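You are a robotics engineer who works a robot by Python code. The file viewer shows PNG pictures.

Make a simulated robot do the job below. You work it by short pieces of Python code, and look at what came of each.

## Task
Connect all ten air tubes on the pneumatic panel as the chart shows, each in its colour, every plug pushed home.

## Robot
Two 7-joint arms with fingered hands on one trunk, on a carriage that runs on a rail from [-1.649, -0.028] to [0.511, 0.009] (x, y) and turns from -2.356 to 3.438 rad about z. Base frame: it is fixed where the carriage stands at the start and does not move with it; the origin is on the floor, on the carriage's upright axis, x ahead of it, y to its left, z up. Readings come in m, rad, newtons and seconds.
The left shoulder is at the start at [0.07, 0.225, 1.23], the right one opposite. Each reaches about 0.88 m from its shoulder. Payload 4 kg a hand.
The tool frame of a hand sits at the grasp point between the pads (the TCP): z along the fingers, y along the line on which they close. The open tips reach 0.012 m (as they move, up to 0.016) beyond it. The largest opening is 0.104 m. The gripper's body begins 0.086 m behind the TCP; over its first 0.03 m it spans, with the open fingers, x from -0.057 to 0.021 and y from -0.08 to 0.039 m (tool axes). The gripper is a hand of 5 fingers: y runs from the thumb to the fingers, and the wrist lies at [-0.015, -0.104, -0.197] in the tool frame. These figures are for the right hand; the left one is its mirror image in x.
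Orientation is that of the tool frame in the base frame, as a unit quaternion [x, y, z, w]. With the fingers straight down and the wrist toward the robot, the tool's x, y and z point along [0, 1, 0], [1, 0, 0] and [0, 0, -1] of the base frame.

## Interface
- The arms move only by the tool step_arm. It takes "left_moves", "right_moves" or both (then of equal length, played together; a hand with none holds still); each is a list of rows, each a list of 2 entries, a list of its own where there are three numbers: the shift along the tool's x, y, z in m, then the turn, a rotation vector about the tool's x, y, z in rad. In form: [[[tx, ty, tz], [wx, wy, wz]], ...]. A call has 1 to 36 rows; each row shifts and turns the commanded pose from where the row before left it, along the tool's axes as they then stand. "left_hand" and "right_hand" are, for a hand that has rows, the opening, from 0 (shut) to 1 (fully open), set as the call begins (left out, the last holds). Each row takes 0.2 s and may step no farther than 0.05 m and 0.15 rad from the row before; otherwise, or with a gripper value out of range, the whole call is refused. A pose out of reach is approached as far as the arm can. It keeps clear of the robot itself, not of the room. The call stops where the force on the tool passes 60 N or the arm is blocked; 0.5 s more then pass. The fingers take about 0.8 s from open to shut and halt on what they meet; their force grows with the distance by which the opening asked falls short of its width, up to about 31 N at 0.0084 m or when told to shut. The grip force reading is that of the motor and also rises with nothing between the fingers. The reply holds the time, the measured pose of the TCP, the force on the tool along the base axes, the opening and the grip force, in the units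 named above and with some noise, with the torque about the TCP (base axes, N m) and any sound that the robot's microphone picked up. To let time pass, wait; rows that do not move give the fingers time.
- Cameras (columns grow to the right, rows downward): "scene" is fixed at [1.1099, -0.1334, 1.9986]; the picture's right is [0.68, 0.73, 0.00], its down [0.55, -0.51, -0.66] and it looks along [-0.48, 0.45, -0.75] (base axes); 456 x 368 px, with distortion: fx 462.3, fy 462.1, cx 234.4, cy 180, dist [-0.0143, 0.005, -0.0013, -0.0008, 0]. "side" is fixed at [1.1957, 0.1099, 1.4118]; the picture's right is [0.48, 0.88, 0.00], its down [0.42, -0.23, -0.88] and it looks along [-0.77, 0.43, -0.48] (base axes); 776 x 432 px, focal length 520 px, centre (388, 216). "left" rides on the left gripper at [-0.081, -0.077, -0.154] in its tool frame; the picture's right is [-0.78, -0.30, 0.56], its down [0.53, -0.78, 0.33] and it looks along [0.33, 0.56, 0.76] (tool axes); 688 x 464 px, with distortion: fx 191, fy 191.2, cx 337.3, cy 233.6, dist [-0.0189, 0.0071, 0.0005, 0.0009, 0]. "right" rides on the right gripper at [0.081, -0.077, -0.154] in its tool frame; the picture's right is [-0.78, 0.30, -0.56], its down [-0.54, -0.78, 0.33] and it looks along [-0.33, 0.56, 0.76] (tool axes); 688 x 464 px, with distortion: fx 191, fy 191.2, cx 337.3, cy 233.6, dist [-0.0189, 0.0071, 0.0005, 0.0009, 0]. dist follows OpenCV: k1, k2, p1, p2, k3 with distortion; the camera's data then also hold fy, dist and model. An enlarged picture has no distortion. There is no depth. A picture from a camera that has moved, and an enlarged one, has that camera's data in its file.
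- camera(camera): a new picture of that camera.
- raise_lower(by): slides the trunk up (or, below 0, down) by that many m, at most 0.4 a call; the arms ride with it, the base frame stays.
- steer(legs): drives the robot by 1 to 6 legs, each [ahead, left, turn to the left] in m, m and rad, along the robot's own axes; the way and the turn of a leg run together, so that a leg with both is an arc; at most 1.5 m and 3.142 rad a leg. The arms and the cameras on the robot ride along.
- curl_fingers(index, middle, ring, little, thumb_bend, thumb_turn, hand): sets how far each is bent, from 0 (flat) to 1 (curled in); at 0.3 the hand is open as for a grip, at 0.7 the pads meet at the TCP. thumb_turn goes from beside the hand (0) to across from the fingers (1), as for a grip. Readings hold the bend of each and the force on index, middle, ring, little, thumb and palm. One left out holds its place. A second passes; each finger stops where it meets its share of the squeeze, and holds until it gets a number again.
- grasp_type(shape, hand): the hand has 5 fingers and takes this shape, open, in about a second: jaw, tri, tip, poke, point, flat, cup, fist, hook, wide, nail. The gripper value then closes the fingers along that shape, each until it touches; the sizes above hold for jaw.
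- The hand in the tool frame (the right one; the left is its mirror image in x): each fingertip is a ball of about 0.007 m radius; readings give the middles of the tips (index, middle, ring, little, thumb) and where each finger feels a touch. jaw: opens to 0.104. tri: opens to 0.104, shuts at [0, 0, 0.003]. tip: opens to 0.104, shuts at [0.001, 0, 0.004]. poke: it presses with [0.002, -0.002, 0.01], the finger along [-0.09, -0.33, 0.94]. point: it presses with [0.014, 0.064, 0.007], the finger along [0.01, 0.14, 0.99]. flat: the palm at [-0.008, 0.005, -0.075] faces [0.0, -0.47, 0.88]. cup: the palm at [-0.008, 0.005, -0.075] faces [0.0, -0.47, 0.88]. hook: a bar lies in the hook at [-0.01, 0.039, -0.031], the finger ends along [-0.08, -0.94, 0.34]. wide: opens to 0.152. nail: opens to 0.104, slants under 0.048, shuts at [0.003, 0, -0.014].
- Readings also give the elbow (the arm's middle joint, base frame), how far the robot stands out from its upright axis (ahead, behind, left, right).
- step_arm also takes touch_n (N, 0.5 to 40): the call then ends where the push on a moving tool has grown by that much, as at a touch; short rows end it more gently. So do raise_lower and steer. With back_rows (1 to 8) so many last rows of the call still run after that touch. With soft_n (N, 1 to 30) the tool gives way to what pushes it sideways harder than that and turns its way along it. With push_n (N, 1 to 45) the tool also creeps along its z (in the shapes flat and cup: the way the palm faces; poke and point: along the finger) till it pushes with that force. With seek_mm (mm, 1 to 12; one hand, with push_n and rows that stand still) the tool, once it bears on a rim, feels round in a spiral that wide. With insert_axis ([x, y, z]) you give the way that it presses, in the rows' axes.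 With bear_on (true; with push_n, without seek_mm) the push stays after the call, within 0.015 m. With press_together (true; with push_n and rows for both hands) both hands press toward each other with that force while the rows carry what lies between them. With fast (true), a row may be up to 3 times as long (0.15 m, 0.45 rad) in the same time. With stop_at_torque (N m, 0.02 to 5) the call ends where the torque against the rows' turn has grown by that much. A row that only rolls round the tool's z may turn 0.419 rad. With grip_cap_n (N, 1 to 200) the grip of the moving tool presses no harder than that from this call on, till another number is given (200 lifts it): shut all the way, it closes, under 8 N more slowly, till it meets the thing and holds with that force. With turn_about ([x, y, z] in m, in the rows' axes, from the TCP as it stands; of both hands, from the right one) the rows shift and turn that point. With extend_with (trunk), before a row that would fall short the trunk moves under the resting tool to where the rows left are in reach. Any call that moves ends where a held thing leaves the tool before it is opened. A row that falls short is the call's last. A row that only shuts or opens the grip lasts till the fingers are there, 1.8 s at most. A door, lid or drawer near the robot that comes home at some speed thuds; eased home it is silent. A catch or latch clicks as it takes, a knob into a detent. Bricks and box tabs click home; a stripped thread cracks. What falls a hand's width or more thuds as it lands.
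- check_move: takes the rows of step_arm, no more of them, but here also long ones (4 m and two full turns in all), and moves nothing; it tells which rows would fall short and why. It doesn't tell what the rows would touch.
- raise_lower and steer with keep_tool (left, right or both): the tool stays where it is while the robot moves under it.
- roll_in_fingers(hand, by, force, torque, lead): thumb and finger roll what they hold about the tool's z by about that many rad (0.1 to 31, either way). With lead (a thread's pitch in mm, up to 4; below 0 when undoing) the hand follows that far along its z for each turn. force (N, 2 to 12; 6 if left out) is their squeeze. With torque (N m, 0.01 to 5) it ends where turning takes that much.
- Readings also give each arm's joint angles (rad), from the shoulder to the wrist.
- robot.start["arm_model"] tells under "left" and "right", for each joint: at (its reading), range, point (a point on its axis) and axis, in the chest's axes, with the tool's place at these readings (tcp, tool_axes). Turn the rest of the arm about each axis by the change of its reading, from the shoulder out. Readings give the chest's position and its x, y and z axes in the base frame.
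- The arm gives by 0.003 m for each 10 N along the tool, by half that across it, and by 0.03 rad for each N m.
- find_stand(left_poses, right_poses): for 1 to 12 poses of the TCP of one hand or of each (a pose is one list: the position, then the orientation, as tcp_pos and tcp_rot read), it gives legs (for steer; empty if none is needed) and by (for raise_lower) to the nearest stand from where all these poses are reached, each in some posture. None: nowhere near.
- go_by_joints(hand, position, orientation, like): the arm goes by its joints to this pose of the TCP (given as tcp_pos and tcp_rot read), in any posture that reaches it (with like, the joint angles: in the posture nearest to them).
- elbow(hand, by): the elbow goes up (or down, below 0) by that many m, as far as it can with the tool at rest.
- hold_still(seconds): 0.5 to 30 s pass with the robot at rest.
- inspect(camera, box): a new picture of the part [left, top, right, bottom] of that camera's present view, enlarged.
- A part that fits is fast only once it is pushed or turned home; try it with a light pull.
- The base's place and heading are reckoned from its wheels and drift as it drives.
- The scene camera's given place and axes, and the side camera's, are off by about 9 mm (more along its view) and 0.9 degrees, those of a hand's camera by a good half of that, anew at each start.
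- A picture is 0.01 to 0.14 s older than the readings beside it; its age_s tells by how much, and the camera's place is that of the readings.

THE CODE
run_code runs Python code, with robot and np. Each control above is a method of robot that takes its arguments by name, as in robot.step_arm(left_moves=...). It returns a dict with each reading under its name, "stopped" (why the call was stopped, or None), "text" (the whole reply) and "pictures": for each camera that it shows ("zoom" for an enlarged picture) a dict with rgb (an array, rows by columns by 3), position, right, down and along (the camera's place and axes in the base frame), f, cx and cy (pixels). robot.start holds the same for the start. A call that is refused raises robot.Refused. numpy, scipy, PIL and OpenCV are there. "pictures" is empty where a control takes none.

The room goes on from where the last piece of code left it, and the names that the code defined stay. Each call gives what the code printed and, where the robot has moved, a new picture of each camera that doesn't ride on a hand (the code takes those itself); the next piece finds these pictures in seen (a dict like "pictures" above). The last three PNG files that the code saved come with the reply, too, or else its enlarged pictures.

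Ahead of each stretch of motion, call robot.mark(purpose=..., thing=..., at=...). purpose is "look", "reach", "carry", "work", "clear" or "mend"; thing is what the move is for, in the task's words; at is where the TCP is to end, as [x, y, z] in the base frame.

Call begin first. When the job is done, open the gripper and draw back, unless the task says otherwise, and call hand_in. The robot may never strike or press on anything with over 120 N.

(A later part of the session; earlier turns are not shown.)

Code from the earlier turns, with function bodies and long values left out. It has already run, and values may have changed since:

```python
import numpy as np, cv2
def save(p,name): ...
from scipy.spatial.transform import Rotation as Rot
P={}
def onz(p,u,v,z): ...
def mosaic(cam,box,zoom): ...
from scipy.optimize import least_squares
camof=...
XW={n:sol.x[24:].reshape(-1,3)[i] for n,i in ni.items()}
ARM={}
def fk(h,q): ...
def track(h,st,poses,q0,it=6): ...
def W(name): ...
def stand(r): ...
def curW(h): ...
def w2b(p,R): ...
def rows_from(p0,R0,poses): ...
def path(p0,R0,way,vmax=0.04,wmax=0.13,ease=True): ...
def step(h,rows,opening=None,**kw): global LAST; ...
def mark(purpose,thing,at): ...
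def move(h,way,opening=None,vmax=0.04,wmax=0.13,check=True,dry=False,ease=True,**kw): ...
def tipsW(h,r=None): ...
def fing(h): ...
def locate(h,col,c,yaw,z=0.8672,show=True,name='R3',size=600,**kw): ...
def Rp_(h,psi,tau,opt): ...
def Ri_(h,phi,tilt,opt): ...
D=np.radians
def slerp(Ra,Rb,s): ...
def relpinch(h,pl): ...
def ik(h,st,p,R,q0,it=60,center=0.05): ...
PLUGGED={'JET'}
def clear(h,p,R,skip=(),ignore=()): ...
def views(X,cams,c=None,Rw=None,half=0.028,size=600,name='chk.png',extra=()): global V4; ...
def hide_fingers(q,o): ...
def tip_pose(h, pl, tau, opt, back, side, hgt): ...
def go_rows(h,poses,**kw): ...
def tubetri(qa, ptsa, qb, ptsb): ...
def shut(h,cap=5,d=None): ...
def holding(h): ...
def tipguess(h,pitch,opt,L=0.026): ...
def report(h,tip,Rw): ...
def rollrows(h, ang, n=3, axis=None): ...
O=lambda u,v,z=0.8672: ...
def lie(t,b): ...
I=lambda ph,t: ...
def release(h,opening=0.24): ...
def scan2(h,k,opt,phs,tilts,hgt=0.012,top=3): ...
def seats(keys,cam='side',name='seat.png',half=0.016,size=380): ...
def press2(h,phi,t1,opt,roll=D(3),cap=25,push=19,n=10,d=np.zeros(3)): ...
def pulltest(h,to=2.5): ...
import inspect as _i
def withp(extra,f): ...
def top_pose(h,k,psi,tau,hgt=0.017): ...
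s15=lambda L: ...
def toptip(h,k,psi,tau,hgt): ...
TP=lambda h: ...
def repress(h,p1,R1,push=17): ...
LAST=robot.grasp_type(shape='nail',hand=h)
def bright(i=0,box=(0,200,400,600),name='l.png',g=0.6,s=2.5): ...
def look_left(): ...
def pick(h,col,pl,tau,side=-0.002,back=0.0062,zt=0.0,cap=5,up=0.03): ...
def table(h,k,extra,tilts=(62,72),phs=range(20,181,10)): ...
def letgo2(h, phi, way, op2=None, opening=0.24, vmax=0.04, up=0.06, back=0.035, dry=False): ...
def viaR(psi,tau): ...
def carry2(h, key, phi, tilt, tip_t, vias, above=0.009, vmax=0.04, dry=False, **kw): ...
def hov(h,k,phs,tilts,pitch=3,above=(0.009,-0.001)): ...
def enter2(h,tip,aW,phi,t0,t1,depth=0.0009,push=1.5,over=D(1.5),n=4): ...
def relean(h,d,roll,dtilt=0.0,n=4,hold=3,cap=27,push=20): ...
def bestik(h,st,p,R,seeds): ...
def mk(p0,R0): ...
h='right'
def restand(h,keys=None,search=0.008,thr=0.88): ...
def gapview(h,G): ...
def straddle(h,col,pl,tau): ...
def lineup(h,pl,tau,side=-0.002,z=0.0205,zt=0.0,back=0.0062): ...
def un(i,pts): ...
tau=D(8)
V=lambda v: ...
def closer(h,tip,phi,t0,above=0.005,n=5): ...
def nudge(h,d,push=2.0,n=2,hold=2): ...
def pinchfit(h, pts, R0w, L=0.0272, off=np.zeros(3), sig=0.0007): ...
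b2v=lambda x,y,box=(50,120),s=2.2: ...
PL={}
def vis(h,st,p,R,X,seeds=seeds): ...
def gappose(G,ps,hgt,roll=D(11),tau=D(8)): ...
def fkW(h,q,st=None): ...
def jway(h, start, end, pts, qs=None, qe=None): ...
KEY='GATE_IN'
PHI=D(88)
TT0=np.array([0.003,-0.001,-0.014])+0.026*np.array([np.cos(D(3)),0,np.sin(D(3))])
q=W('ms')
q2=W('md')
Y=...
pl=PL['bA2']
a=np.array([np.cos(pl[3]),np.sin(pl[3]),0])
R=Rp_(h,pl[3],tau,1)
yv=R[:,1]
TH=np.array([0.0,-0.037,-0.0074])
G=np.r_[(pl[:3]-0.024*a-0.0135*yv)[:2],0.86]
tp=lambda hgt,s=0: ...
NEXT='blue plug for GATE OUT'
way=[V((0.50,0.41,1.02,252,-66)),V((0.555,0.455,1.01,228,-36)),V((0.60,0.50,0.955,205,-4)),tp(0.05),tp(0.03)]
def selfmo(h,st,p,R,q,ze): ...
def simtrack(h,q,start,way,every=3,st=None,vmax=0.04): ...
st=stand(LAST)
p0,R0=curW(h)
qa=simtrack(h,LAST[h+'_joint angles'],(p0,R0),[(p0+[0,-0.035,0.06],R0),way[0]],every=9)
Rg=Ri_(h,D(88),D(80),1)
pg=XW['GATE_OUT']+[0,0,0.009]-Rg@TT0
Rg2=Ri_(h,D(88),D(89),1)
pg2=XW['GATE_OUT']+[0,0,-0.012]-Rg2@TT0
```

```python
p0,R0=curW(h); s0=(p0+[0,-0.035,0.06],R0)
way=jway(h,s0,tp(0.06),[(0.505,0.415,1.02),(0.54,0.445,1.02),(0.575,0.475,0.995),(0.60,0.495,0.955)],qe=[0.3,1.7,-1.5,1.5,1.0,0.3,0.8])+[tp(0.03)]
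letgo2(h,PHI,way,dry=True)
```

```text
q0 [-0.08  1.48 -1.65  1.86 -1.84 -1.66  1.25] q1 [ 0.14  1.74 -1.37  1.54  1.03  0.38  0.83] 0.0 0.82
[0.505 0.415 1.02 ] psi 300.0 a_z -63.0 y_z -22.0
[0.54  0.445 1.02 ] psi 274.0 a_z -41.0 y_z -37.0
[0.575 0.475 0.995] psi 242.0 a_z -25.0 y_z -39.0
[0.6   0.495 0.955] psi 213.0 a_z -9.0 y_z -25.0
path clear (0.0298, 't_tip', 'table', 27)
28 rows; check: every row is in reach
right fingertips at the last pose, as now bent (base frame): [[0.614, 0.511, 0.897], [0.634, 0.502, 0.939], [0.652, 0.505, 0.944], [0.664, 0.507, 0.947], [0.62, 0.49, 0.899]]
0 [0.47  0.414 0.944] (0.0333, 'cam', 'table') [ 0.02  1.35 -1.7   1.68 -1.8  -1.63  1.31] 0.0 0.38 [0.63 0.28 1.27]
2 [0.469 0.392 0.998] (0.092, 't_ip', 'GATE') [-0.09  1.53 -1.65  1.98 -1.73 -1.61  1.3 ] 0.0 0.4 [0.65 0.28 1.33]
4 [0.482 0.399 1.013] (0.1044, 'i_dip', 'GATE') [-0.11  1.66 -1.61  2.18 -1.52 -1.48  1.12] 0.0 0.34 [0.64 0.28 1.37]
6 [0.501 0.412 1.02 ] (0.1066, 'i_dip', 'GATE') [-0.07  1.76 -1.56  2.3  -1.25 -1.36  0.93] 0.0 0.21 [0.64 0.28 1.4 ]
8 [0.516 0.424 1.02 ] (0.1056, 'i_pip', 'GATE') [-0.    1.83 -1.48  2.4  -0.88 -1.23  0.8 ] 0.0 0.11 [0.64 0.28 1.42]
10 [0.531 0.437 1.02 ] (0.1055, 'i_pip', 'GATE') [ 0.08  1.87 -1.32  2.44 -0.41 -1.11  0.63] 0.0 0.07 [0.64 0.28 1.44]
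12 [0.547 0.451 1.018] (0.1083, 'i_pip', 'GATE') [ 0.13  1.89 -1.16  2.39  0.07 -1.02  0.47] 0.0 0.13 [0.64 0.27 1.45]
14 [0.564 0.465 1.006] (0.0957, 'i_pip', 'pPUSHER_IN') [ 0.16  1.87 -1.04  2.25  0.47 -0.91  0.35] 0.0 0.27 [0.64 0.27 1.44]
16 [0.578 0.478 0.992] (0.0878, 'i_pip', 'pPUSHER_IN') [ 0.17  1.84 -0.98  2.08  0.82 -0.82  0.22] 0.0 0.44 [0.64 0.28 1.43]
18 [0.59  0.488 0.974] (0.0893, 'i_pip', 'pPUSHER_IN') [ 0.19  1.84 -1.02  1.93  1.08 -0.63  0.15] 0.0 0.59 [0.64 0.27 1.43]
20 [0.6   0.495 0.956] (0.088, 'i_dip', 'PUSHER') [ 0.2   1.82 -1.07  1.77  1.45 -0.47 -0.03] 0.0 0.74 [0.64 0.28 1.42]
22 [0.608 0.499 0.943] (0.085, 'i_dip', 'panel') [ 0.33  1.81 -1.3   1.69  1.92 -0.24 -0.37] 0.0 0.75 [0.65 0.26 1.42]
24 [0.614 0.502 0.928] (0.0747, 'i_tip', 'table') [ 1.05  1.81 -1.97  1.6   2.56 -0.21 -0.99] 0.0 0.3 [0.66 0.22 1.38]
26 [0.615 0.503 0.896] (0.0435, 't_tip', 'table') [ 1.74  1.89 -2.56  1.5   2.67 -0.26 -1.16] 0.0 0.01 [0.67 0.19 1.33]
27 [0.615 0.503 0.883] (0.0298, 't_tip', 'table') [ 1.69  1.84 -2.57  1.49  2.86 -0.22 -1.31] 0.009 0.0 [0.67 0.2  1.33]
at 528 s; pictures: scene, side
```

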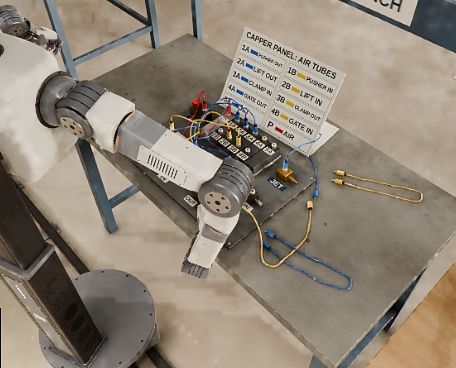

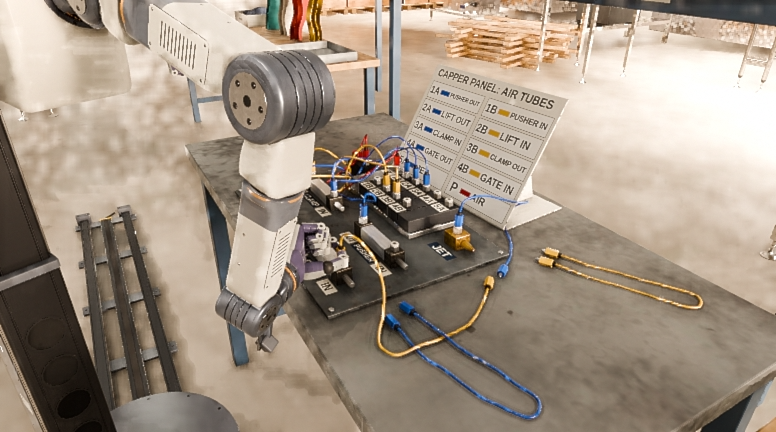

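```python
from scipy.optimize import minimize
import time
def optway(h,q0,start,pts,end,x0=None,qgoal=None,n=4,st=None,maxfev=40):
    st=st or stand(LAST); m=len(pts); base=[slerp(start[1],end[1],s) for s in np.linspace(0,1,m+2)[1:-1]]; rng=ARM[h]['rng']
    def mk(x): return [(np.array(p),Rot.from_rotvec(x[3*i:3*i+3]).as_matrix()@base[i]) for i,p in enumerate(pts)]+[end]
    def run(x):
        w=[start]+mk(x); q=np.array(q0); Qs=[q]; es=[]
        for a,b in zip(w[:-1],w[1:]):
            for s in np.linspace(0,1,n+1)[1:]:
                q,e,mm,_=ik(h,st,*w2b(a[0]+(b[0]-a[0])*s,slerp(a[1],b[1],s)),q,it=8,center=0.03); Qs.append(q); es.append(e)
        return np.array(Qs),np.array(es)
    def res(x):
        Qs,es=run(x); mg=np.minimum(Qs-rng[:,0],rng[:,1]-Qs)
        return np.r_[np.diff(Qs,axis=0).ravel()*3,np.clip(0.3-mg,0,1).ravel()*2,es*50,x*0.5,(Qs[-1]-qgoal)[4:]*0.5 if qgoal is not None else []]
    x0=np.zeros(3*m) if x0 is None else np.concatenate([Rot.from_matrix(R@b.T).as_rotvec() for R,b in zip(x0,base)])
    so=least_squares(res,x0,diff_step=None,max_nfev=maxfev,x_scale=0.3); print('cost',round(so.cost,2),'offsets',np.degrees(np.linalg.norm(so.x.reshape(-1,3),axis=1)).round())
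    return mk(so.x),so.cost
t0=time.time()
q0=ik(h,stand(LAST),*w2b(*s0),LAST[h+'_joint angles'],it=20,center=0.03)[0]
pts_=[(0.505,0.415,1.02),(0.54,0.445,1.02),(0.575,0.475,0.995),(0.60,0.495,0.955)]
jw=[w[1] for w in way[:4]]; base=[slerp(s0[1],tp(0.06)[1],s) for s in (0.2,0.4,0.6,0.8)]
best=[]
for lam in (0.35,0.6):
    w,c=optway(h,q0,s0,pts_,tp(0.05),x0=[slerp(b,j,lam) for b,j in zip(base,jw)],qgoal=np.array([0,0,0,0,1.0,0.38,0.83]),maxfev=12); best.append((c,w)); print(time.time()-t0)
way2=min(best,key=lambda t:t[0])[1]+[tp(0.03)]
letgo2(h,PHI,way2,dry=True)
```

```text
cost 5.13 offsets [28. 39. 35. 17.]
11.814960241317749
cost 5.06 offsets [30. 48. 44. 21.]
23.705832719802856
path clear (0.0298, 't_tip', 'table', 24)
25 rows; check: every row is in reach
right fingertips at the last pose, as now bent (base frame): [[0.614, 0.511, 0.898], [0.634, 0.502, 0.94], [0.652, 0.505, 0.944], [0.664, 0.507, 0.947], [0.62, 0.49, 0.9]]
0 [0.47  0.414 0.944] (0.0335, 'cam', 'table') [ 0.02  1.35 -1.7   1.68 -1.8  -1.63  1.31] 0.0 0.38 [0.63 0.28 1.27]
2 [0.47  0.392 0.999] (0.0932, 't_ip', 'GATE') [-0.09  1.53 -1.65  1.99 -1.73 -1.61  1.29] 0.0 0.39 [0.65 0.28 1.33]
4 [0.489 0.404 1.016] (0.1068, 'i_dip', 'GATE') [-0.1   1.66 -1.61  2.17 -1.51 -1.51  1.12] 0.0 0.35 [0.64 0.28 1.37]
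6 [0.512 0.42  1.02 ] (0.1076, 'i_dip', 'GATE') [-0.06  1.76 -1.56  2.28 -1.22 -1.38  0.98] 0.0 0.23 [0.64 0.28 1.4 ]
8 [0.531 0.437 1.02 ] (0.108, 'i_pip', 'GATE') [ 0.01  1.85 -1.45  2.37 -0.84 -1.19  0.89] 0.0 0.14 [0.64 0.28 1.43]
10 [0.549 0.453 1.018] (0.112, 'i_pip', 'GATE') [ 0.09  1.93 -1.33  2.37 -0.46 -0.97  0.85] 0.0 0.15 [0.63 0.27 1.46]
12 [0.566 0.467 1.005] (0.1041, 'i_pip', 'pPUSHER_IN') [ 0.12  1.97 -1.22  2.27 -0.15 -0.71  0.86] 0.0 0.25 [0.63 0.27 1.47]
14 [0.578 0.478 0.991] (0.0985, 'i_pip', 'pPUSHER_IN') [ 0.11  1.98 -1.15  2.13  0.14 -0.47  0.84] 0.0 0.38 [0.63 0.27 1.48]
16 [0.588 0.486 0.978] (0.1011, 'i_pip', 'pPUSHER_IN') [ 0.16  1.96 -1.21  1.98  0.23 -0.2   0.93] 0.0 0.53 [0.63 0.26 1.47]
18 [0.597 0.493 0.962] (0.0968, 'i_dip', 'PUSHER') [ 0.18  1.91 -1.26  1.81  0.34  0.05  1.02] 0.0 0.65 [0.64 0.27 1.45]
20 [0.606 0.499 0.943] (0.0887, 'i_tip', 'table') [ 0.31  1.84 -1.41  1.67  0.49  0.2   1.04] 0.0 0.73 [0.65 0.26 1.43]
22 [0.615 0.503 0.913] (0.0605, 'i_tip', 'table') [ 0.47  1.74 -1.62  1.55  0.8   0.3   0.94] 0.0 0.82 [0.65 0.26 1.39]
24 [0.615 0.503 0.883] (0.0298, 't_tip', 'table') [ 0.43  1.66 -1.64  1.46  0.98  0.36  0.83] 0.0 0.91 [0.65 0.28 1.37]
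at 528 s; pictures: scene, side
```

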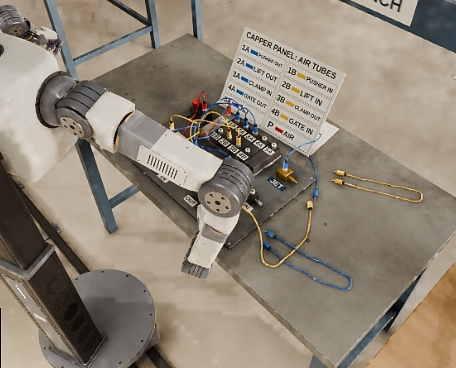

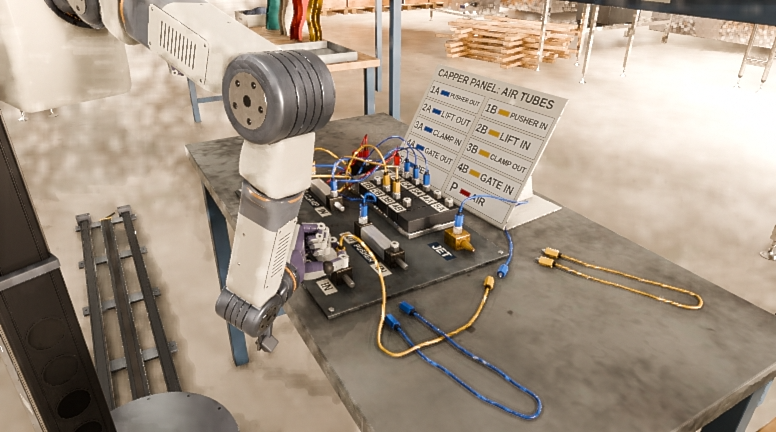

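```python
letgo2(h,PHI,way2,op2=0.55); fing(h)
exec(_i.getsource(gapview).replace('def gapview(h,G):','def gapview(h,G,fi=0):').replace('tipsW(h)[0]','tipsW(h)[fi]'))
gapview(h,G,4); seats(['GATE_IN','3B','PUSHER_OUT'])
```

```text
path clear (0.0298, 't_tip', 'table', 24)
25 rows; check: every row is in reach
right fingertips at the last pose, as now bent (base frame): [[0.614, 0.511, 0.898], [0.634, 0.502, 0.94], [0.652, 0.505, 0.944], [0.664, 0.507, 0.947], [0.62, 0.49, 0.9]]
t 528.7 stopped None | pos [0.4725, 0.4254, 0.9328] F [0.0, 1.1, -0.1] T [0.01, -0.02, -0.02] open 0.0277 grip 0.1
   q [0.101, 1.332, -1.763, 1.632, -1.773, -1.618, 1.344] elbow [0.6293, 0.2818, 1.2606] chest [0.1478, 0.0027, 1.3578] base [0.1513, 0.004, 1.963]
    ["right joints allow a turn about the tool's z of: [1.745, -2.793]", 'stops so far: 1, the hardest at 72 N']
t 534.0 stopped None | pos [0.6169, 0.5014, 0.9137] F [0.2, -0.3, 0.1] T [0.01, -0.01, 0.0] open 0.0251 grip 0.1
   q [0.438, 1.744, -1.585, 1.545, 0.794, 0.304, 0.949] elbow [0.6499, 0.2646, 1.3937] chest [0.1475, 0.0024, 1.3578] base [0.1513, 0.004, 1.963]
    ["right joints allow a turn about the tool's z of: [0.175, -6.283]", 'stops so far: 1, the hardest at 72 N']
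t 534.8 stopped None | pos [0.6166, 0.5011, 0.8853] F [0.0, 0.4, -0.4] T [0.0, 0.03, 0.01] open 0.057 grip 0.0
   q [0.473, 1.662, -1.67, 1.464, 0.949, 0.356, 0.857] elbow [0.6457, 0.2722, 1.3657] chest [0.1476, 0.0025, 1.3578] base [0.1513, 0.004, 1.963]
    ["right joints allow a turn about the tool's z of: [0.0, -5.411]", 'stops so far: 1, the hardest at 72 N']
   tips [0.0003, 0.0348, -0.0073] [-0.0005, -0.0369, -0.008] ff [0.0, 0.0, 0.0, 0.0, 0.1, 0.0] tipsW [[0.6075, 0.5371, 0.8926], [0.6242, 0.4674, 0.8931]]
at 535 s; pictures: scene, side, l.png, seat.png
```

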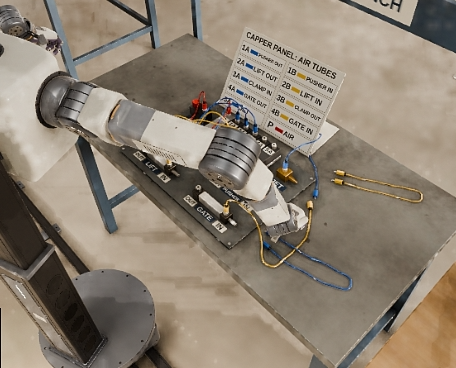

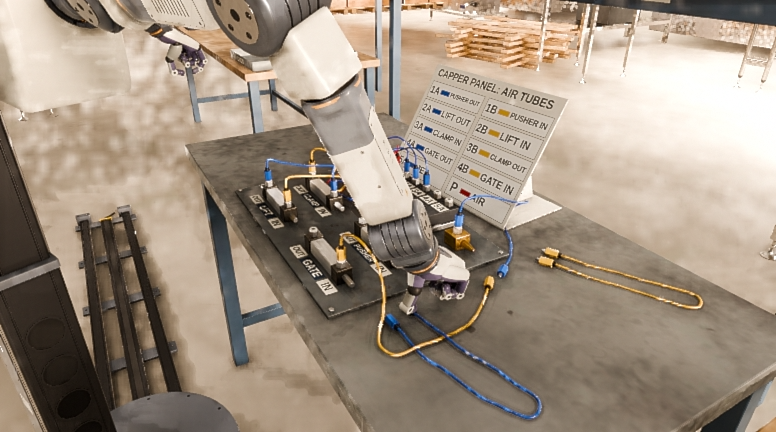

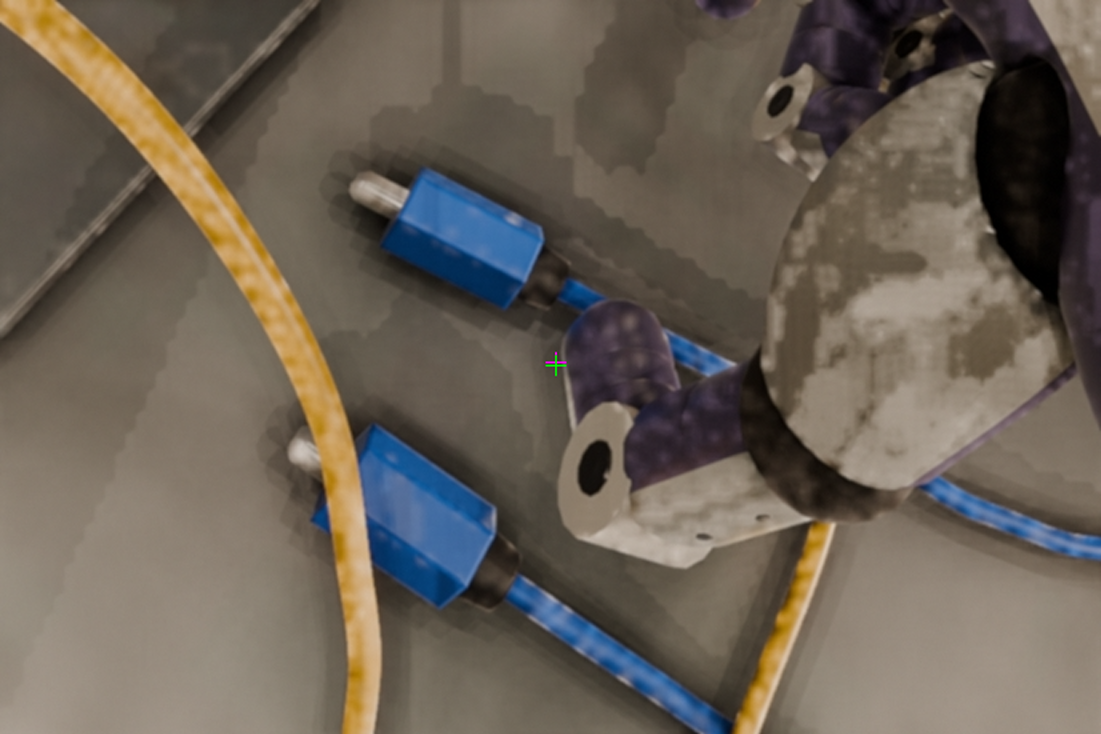

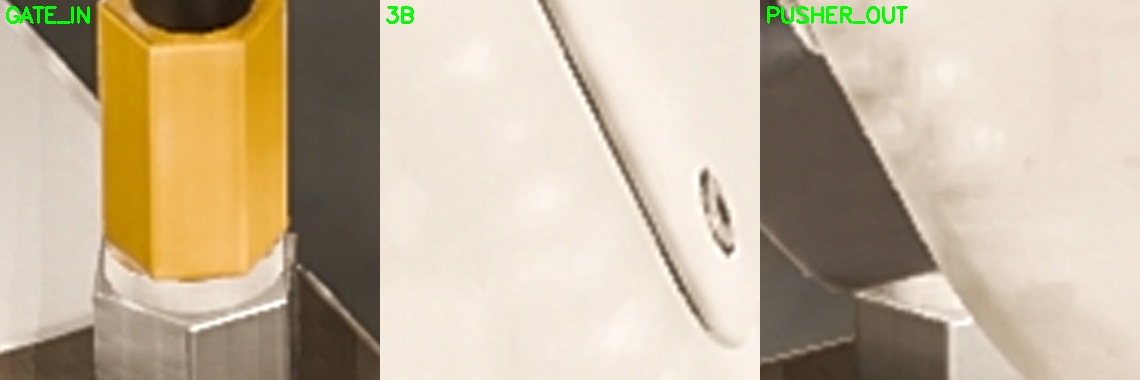

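```python
p0,R0=curW(h); t=tipsW(h)[4]; yv=R0[:,1]*[1,1,0]; yv/=np.linalg.norm(yv); a=np.array([np.cos(pl[3]),np.sin(pl[3]),0])
Gc=G-a*0.002+yv*0.002; d=np.r_[Gc[:2]-t[:2],0.8700-t[2]]; print(d)
poses=[(p0+d*[1,1,0.35],R0),(p0+d*[1,1,0.7],R0),(p0+d*[1,1,0.92],R0),(p0+d,R0)]+[(p0+d+yv*s,R0) for s in (0.005,0.011,0.017,0.022,0.025)]
print(min(clear(h,p,R,ignore=('table',)) for p,R in poses), robot.check_move(right_moves=rows_from(p0,R0,poses))['text'][:30])
mark('reach',NEXT,poses[-1][0]); step(h,rows_from(p0,R0,poses)); fing(h)
gapview(h,G+yv*0.015,4)
```

```text
[ 0.0017  0.0022 -0.0231]
(0.0419, 'i_dip', 'panel') every row is in reach
right fi
t 537.3 stopped None | pos [0.6142, 0.5276, 0.8622] F [0.4, -1.2, 4.6] T [-0.18, -0.05, 0.01] open 0.0571 grip 0.1
   q [0.483, 1.566, -1.648, 1.342, 0.833, 0.342, 0.983] elbow [0.6412, 0.2893, 1.3356] chest [0.1482, 0.0005, 1.3576] base [0.1513, 0.004, 1.963]
    ['right_touch: [-, -, -, -, [-0.0029, -0.0352, 0.001]]', "right joints allow a turn about the tool's z of: [0.0, -1.396]", 'stops so far: 1, the hardest at 72 N']
   tips [0.0, 0.0355, -0.0069] [0.0001, -0.0374, -0.0078] ff [0.1, 0.0, 0.0, 0.0, 4.6, 0.1] tipsW [[0.6052, 0.5644, 0.869], [0.6212, 0.4933, 0.87]]
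at 537 s; pictures: scene, side, l.png
```

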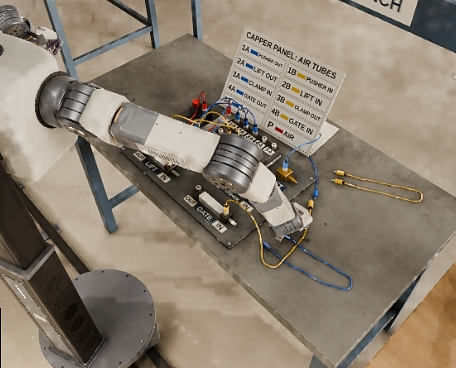

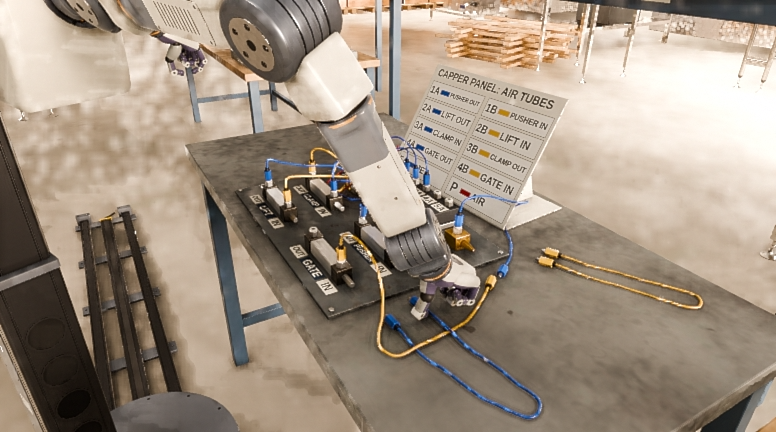

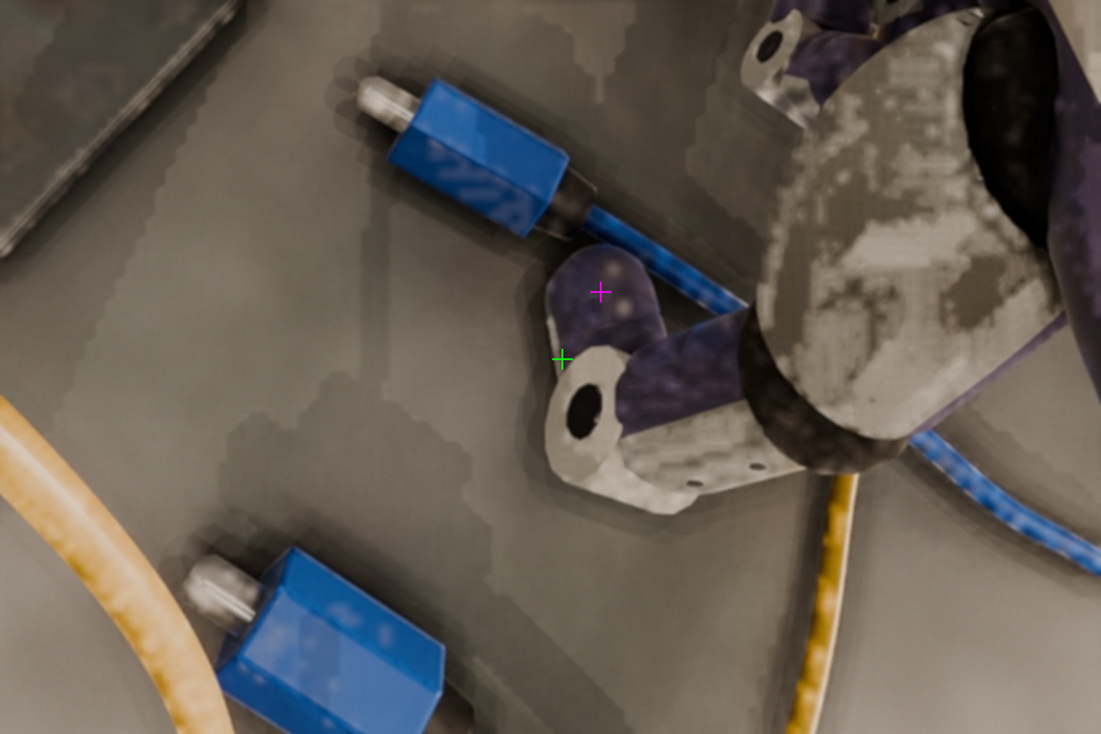

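```python
q=W('h1'); s=1.6
pl=np.r_[lie(onz(q,360/s,86/s,0.8672),onz(q,592/s,218/s,0.8672)),0,0]; pl=locate(h,'blue',pl[:3],pl[3],hide=hide_fingers,show=False)
pA,RA=tip_pose(h,pl,tau,1,0.014,0.012,0.033); p0,R0=curW(h)
mark('reach',NEXT,tip_pose(h,pl,tau,1,0.006,0,0.007)[0])
go_rows(h,[(p0+(pA-p0)*[0.25,0.25,0.5],slerp(R0,RA,0.3)),(pA,RA)])
move(h,[tip_pose(h,pl,tau,1,0.006,-0.001,0.026)],opening=0.24,vmax=0.008); fing(h)
pl=locate(h,'blue',pl[:3],pl[3],hide=hide_fingers); relpinch(h,pl)
```

```text
plug [ 0.5931  0.4986  0.8672 -2.9901  0.0009  0.0658] yaw -171.3 err 0.00016
t 538.6 stopped None | pos [0.6073, 0.5105, 0.8773] F [0.2, -0.7, 0.2] T [0.01, 0.02, 0.0] open 0.0571 grip 0.1
   q [0.492, 1.639, -1.67, 1.487, 1.154, 0.293, 0.705] elbow [0.6428, 0.2767, 1.3585] chest [0.1482, 0.0013, 1.3571] base [0.1513, 0.004, 1.963]
    ["right joints allow a turn about the tool's z of: [0.0, -5.411]", 'stops so far: 1, the hardest at 72 N']
t 540.0 stopped None | pos [0.5996, 0.4971, 0.8698] F [0.7, -0.9, 0.3] T [-0.02, 0.01, 0.0] open 0.0245 grip 0.1
   q [0.494, 1.639, -1.705, 1.524, 1.306, 0.312, 0.548] elbow [0.6428, 0.2767, 1.3585] chest [0.1481, 0.0017, 1.3571] base [0.1513, 0.004, 1.963]
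    ["right joints allow a turn about the tool's z of: [0.0, -5.411]", 'stops so far: 1, the hardest at 72 N']
   tips [0.0033, 0.0183, -0.0139] [0.0017, -0.0202, -0.0148] ff [0.0, 0.0, 0.0, 0.1, 0.0, 0.0] tipsW [[0.5934, 0.5169, 0.8841], [0.601, 0.4791, 0.8846]]
plug [ 0.596   0.4985  0.8672 -3.0151  0.0007  0.0116] yaw -172.8 err 0.00015
pinch rel. to plug (mm): along -1.1 side -0.6 up 17.2
at 540 s; pictures: scene, side, chk.png
```

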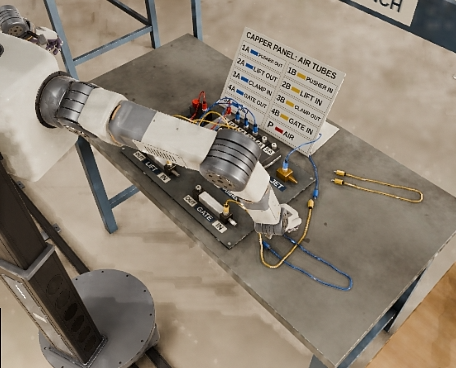

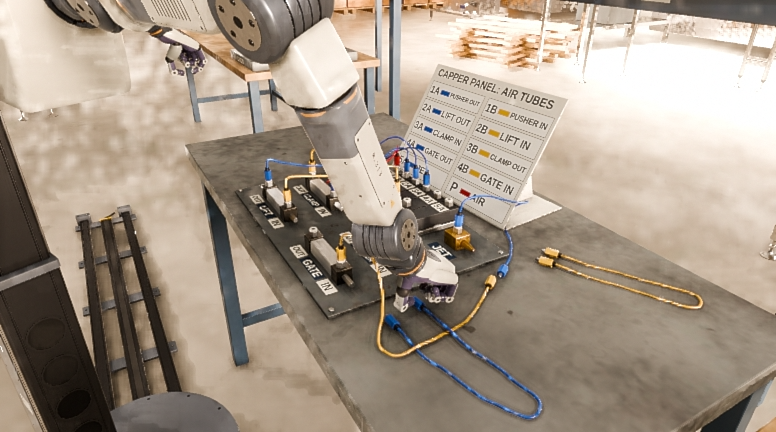

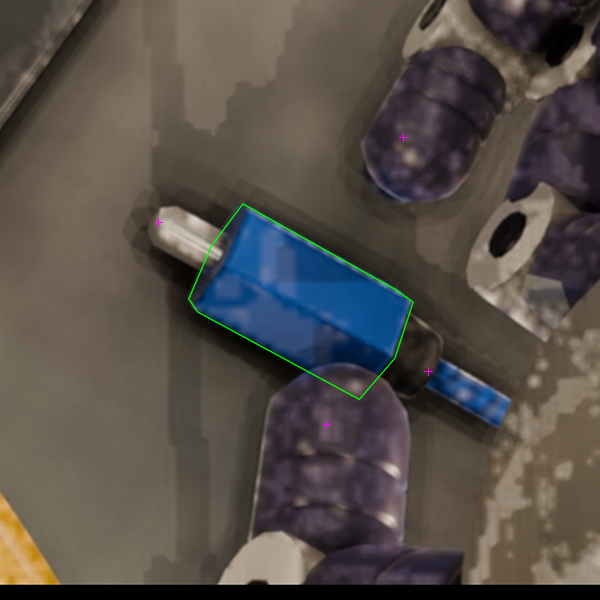

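```python
lineup(h,pl,tau,side=-0.001); pick(h,'blue',pl,tau,side=-0.001)
```

```text
t 540.8 stopped None | pos [0.6031, 0.4965, 0.865] F [0.0, -0.1, -0.5] T [0.02, 0.01, -0.03] open 0.0245 grip 0.1
   q [0.494, 1.63, -1.714, 1.517, 1.382, 0.304, 0.499] elbow [0.647, 0.2776, 1.3565] chest [0.1482, 0.0017, 1.3571] base [0.1513, 0.004, 1.963]
    ["right joints allow a turn about the tool's z of: [0.0, -5.411]", 'stops so far: 1, the hardest at 72 N']
t 542.5 stopped stopped in row 5 (right hand): the force on the tool changed by as much as was asked; the commanded pose now lies on the row's line, as far along as the tool got | pos [0.6045, 0.4974, 0.854] F [-0.5, 0.0, 0.6] T [0.0, 0.03, 0.01] open 0.0246 grip 0.0
   q [0.48, 1.593, -1.721, 1.477, 1.384, 0.333, 0.508] elbow [0.6451, 0.2823, 1.344] chest [0.1482, 0.0018, 1.357] base [0.1513, 0.004, 1.963]
    ['right_touch: [-, -, -, -, [-0.002, -0.0233, -0.0077]]', "right joints allow a turn about the tool's z of: [0.0, -5.411]", 'stops so far: 1, the hardest at 72 N', "stopped in row 5 (right hand): the force on the tool changed by as much as was asked; the commanded pose now lies on the row's line, as far along as the tool got"]
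   tips [0.003, 0.0185, -0.0136] [0.0022, -0.0203, -0.0153] ff [0.0, 0.0, 0.0, 0.0, 0.6, 0.1] tipsW [[0.599, 0.5175, 0.8679], [0.6048, 0.4792, 0.8695]]
plug [ 0.5942  0.4979  0.8672 -3.0083  0.0004  0.0114] yaw -172.4 err 8e-05
pinch rel. to plug (mm): along -7.7 side -0.5 up 1.5
t 544.1 stopped None | pos [0.6017, 0.4986, 0.8523] F [0.7, -0.6, 2.9] T [0.04, 0.02, 0.02] open 0.0106 grip 4.8
   q [0.48, 1.592, -1.721, 1.478, 1.398, 0.335, 0.492] elbow [0.6433, 0.2833, 1.3458] chest [0.1478, 0.0012, 1.3571] base [0.1513, 0.004, 1.963]
    ['right_touch: [[0.0031, 0.0088, -0.0139], -, -, -, [0.0017, -0.0094, -0.0119]]', "right joints allow a turn about the tool's z of: [0.0, -5.236]", 'stops so far: 1, the hardest at 72 N']
   tips [0.003, 0.0125, -0.0137] [0.0029, -0.0137, -0.0151] ff [5.3, 0.1, 0.0, 0.1, 6.1, 0.0] tipsW [[0.597, 0.5128, 0.8663], [0.6005, 0.4868, 0.8676]]
t 545.3 stopped None | pos [0.6031, 0.4975, 0.8802] F [0.5, -0.7, -0.3] T [0.02, -0.02, 0.01] open 0.0104 grip 5.2
   q [0.489, 1.67, -1.689, 1.555, 1.356, 0.293, 0.52] elbow [0.6476, 0.2721, 1.3689] chest [0.1481, 0.0013, 1.3571] base [0.1513, 0.004, 1.963]
    ['right_touch: [[0.0044, 0.0063, -0.016], -, -, -, [0.0023, -0.0084, -0.0131]]', "right joints allow a turn about the tool's z of: [0.0, -5.411]", 'stops so far: 1, the hardest at 72 N']
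   tips [0.0045, 0.0112, -0.0137] [0.0029, -0.0137, -0.0151] ff [4.0, 0.0, 0.0, 0.1, 4.2, 0.0] tipsW [[0.5971, 0.5102, 0.8944], [0.6019, 0.4857, 0.8955]]
holding True
at 545 s; pictures: scene, side, chk.png
```

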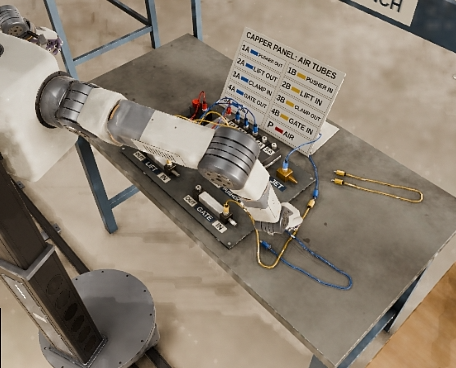

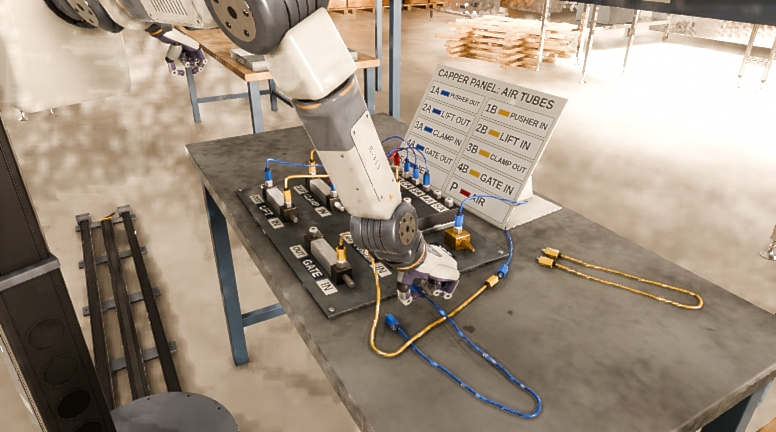

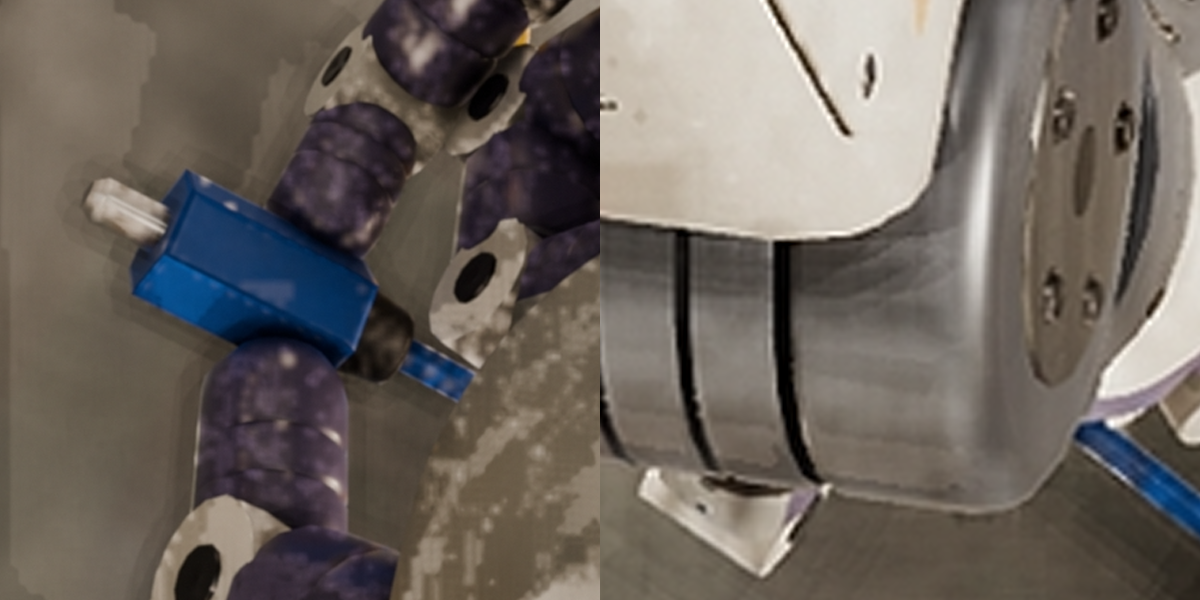

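```python
KEY='GATE_OUT'; PHI=D(86); CARRY='blue plug to GATE OUT'
vias=[(0.59,0.495,0.94,197,2),(0.535,0.478,1.01,218,-20),(0.44,0.455,1.025,245,-52),(0.37,0.436,1.0,261,-73)]
carry2(h,KEY,PHI,D(82),tipguess(h,0,1),vias,dry=True)
```

```text
path clear (0.027, 'i_tip', 'pGATE_OUT', 18)
0 [0.599 0.498 0.898] (0.0447, 't_tip', 'table') [ 0.46  1.72 -1.63  1.61  1.33  0.27  0.49] 0.0 0.85 [0.65 0.27 1.38]
2 [0.584 0.493 0.955] (0.0926, 'i_dip', 'PUSHER') [ 0.53  1.88 -1.59  1.81  1.38  0.15  0.21] 0.0 0.69 [0.65 0.24 1.43]
4 [0.558 0.485 0.994] (0.1084, 't_tip', 'pGATE_IN') [ 0.28  2.   -1.38  2.02  2.08  0.26 -0.66] 0.0 0.49 [0.64 0.24 1.48]
6 [0.528 0.476 1.012] (0.0959, 't_tip', 'pGATE_IN') [ 0.02  2.07 -1.22  2.19  2.24  0.5  -1.  ] 0.0 0.33 [0.61 0.27 1.5 ]
8 [0.497 0.468 1.02 ] (0.0836, 't_tip', 'pGATE_IN') [-0.04  2.03 -1.22  2.3   2.25  0.75 -1.29] 0.0 0.21 [0.61 0.28 1.49]
10 [0.463 0.461 1.024] (0.0767, 't_ip', 'pGATE_IN') [-0.06  1.94 -1.24  2.38  2.19  0.94 -1.6 ] 0.0 0.13 [0.62 0.29 1.46]
12 [0.426 0.451 1.024] (0.0722, 't_ip', 'pGATE_IN') [-0.08  1.81 -1.29  2.4   2.05  1.09 -1.87] 0.0 0.12 [0.64 0.29 1.42]
14 [0.387 0.441 1.009] (0.0662, 't_ip', 'pGATE_IN') [-0.1   1.61 -1.33  2.31  1.83  1.2  -2.08] 0.0 0.2 [0.64 0.28 1.35]
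16 [0.347 0.429 0.985] (0.0619, 'i_dip', 'pGATE_OUT') [-0.12  1.39 -1.33  2.15  1.58  1.24 -2.23] 0.0 0.36 [0.64 0.27 1.28]
18 [0.346 0.429 0.95 ] (0.027, 'i_tip', 'pGATE_OUT') [-0.15  1.29 -1.3   2.01  1.51  1.23 -2.19] 0.0 0.5 [0.63 0.26 1.25]
19 rows; check: every row is in reach
right fingertips at the last pose, as now bent (base frame): [[0.335, 0.413, 0.95], [0.346, 0.371, 0.968], [0.349, 0.367, 0.986], [0.349, 0.363, 0.998], [0.36, 0.41, 0.951]]
at 545 s; pictures: scene, side
```

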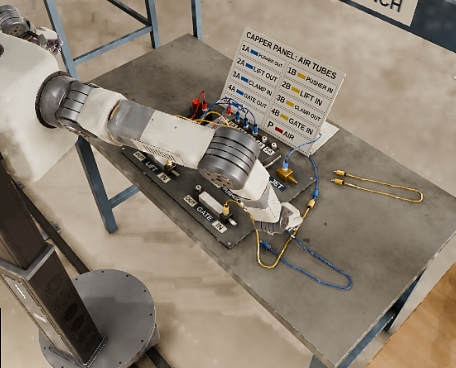

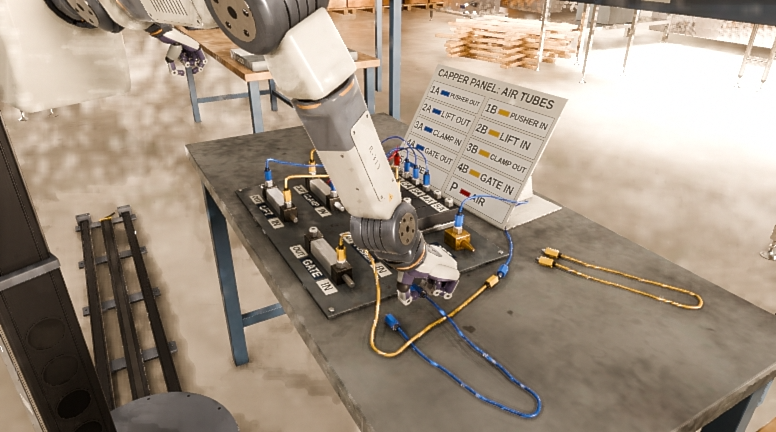

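```python
carry2(h,KEY,PHI,D(82),tipguess(h,0,1),vias,vmax=0.032)
P['md']=mosaic('side',[300,215,580,430],4); camof['md']='side'; save(P['md'],'md.png')
views(XW[KEY]+[0,0,0.012],[h,'side'],half=0.026); bright(0,box=(50,120,600,520),s=2.2,g=0.7)
```

```text
path clear (0.027, 'i_tip', 'pGATE_OUT', 19)
t 550.3 stopped None | pos [0.3485, 0.4281, 0.9526] F [0.6, 0.0, 0.3] T [0.01, 0.01, 0.02] open 0.0101 grip 5.0
   q [-0.201, 1.299, -1.248, 2.016, 1.499, 1.216, -2.183] elbow [0.6357, 0.2579, 1.2484] chest [0.1481, 0.0016, 1.3571] base [0.1513, 0.004, 1.963]
    ['right_touch: [[0.004, 0.006, -0.015], -, -, -, [0.0026, -0.0082, -0.0139]]', "right joints allow a turn about the tool's z of: [6.283, -0.524]", 'stops so far: 1, the hardest at 72 N']
   tips [0.0045, 0.0112, -0.0137] [0.0029, -0.0137, -0.0151] ff [4.4, 0.0, 0.1, 0.0, 4.5, 0.0] tipsW [[0.3345, 0.416, 0.9501], [0.3592, 0.4133, 0.9518]]
holding True
at 550 s; pictures: scene, side, md.png, chk.png, l.png
```

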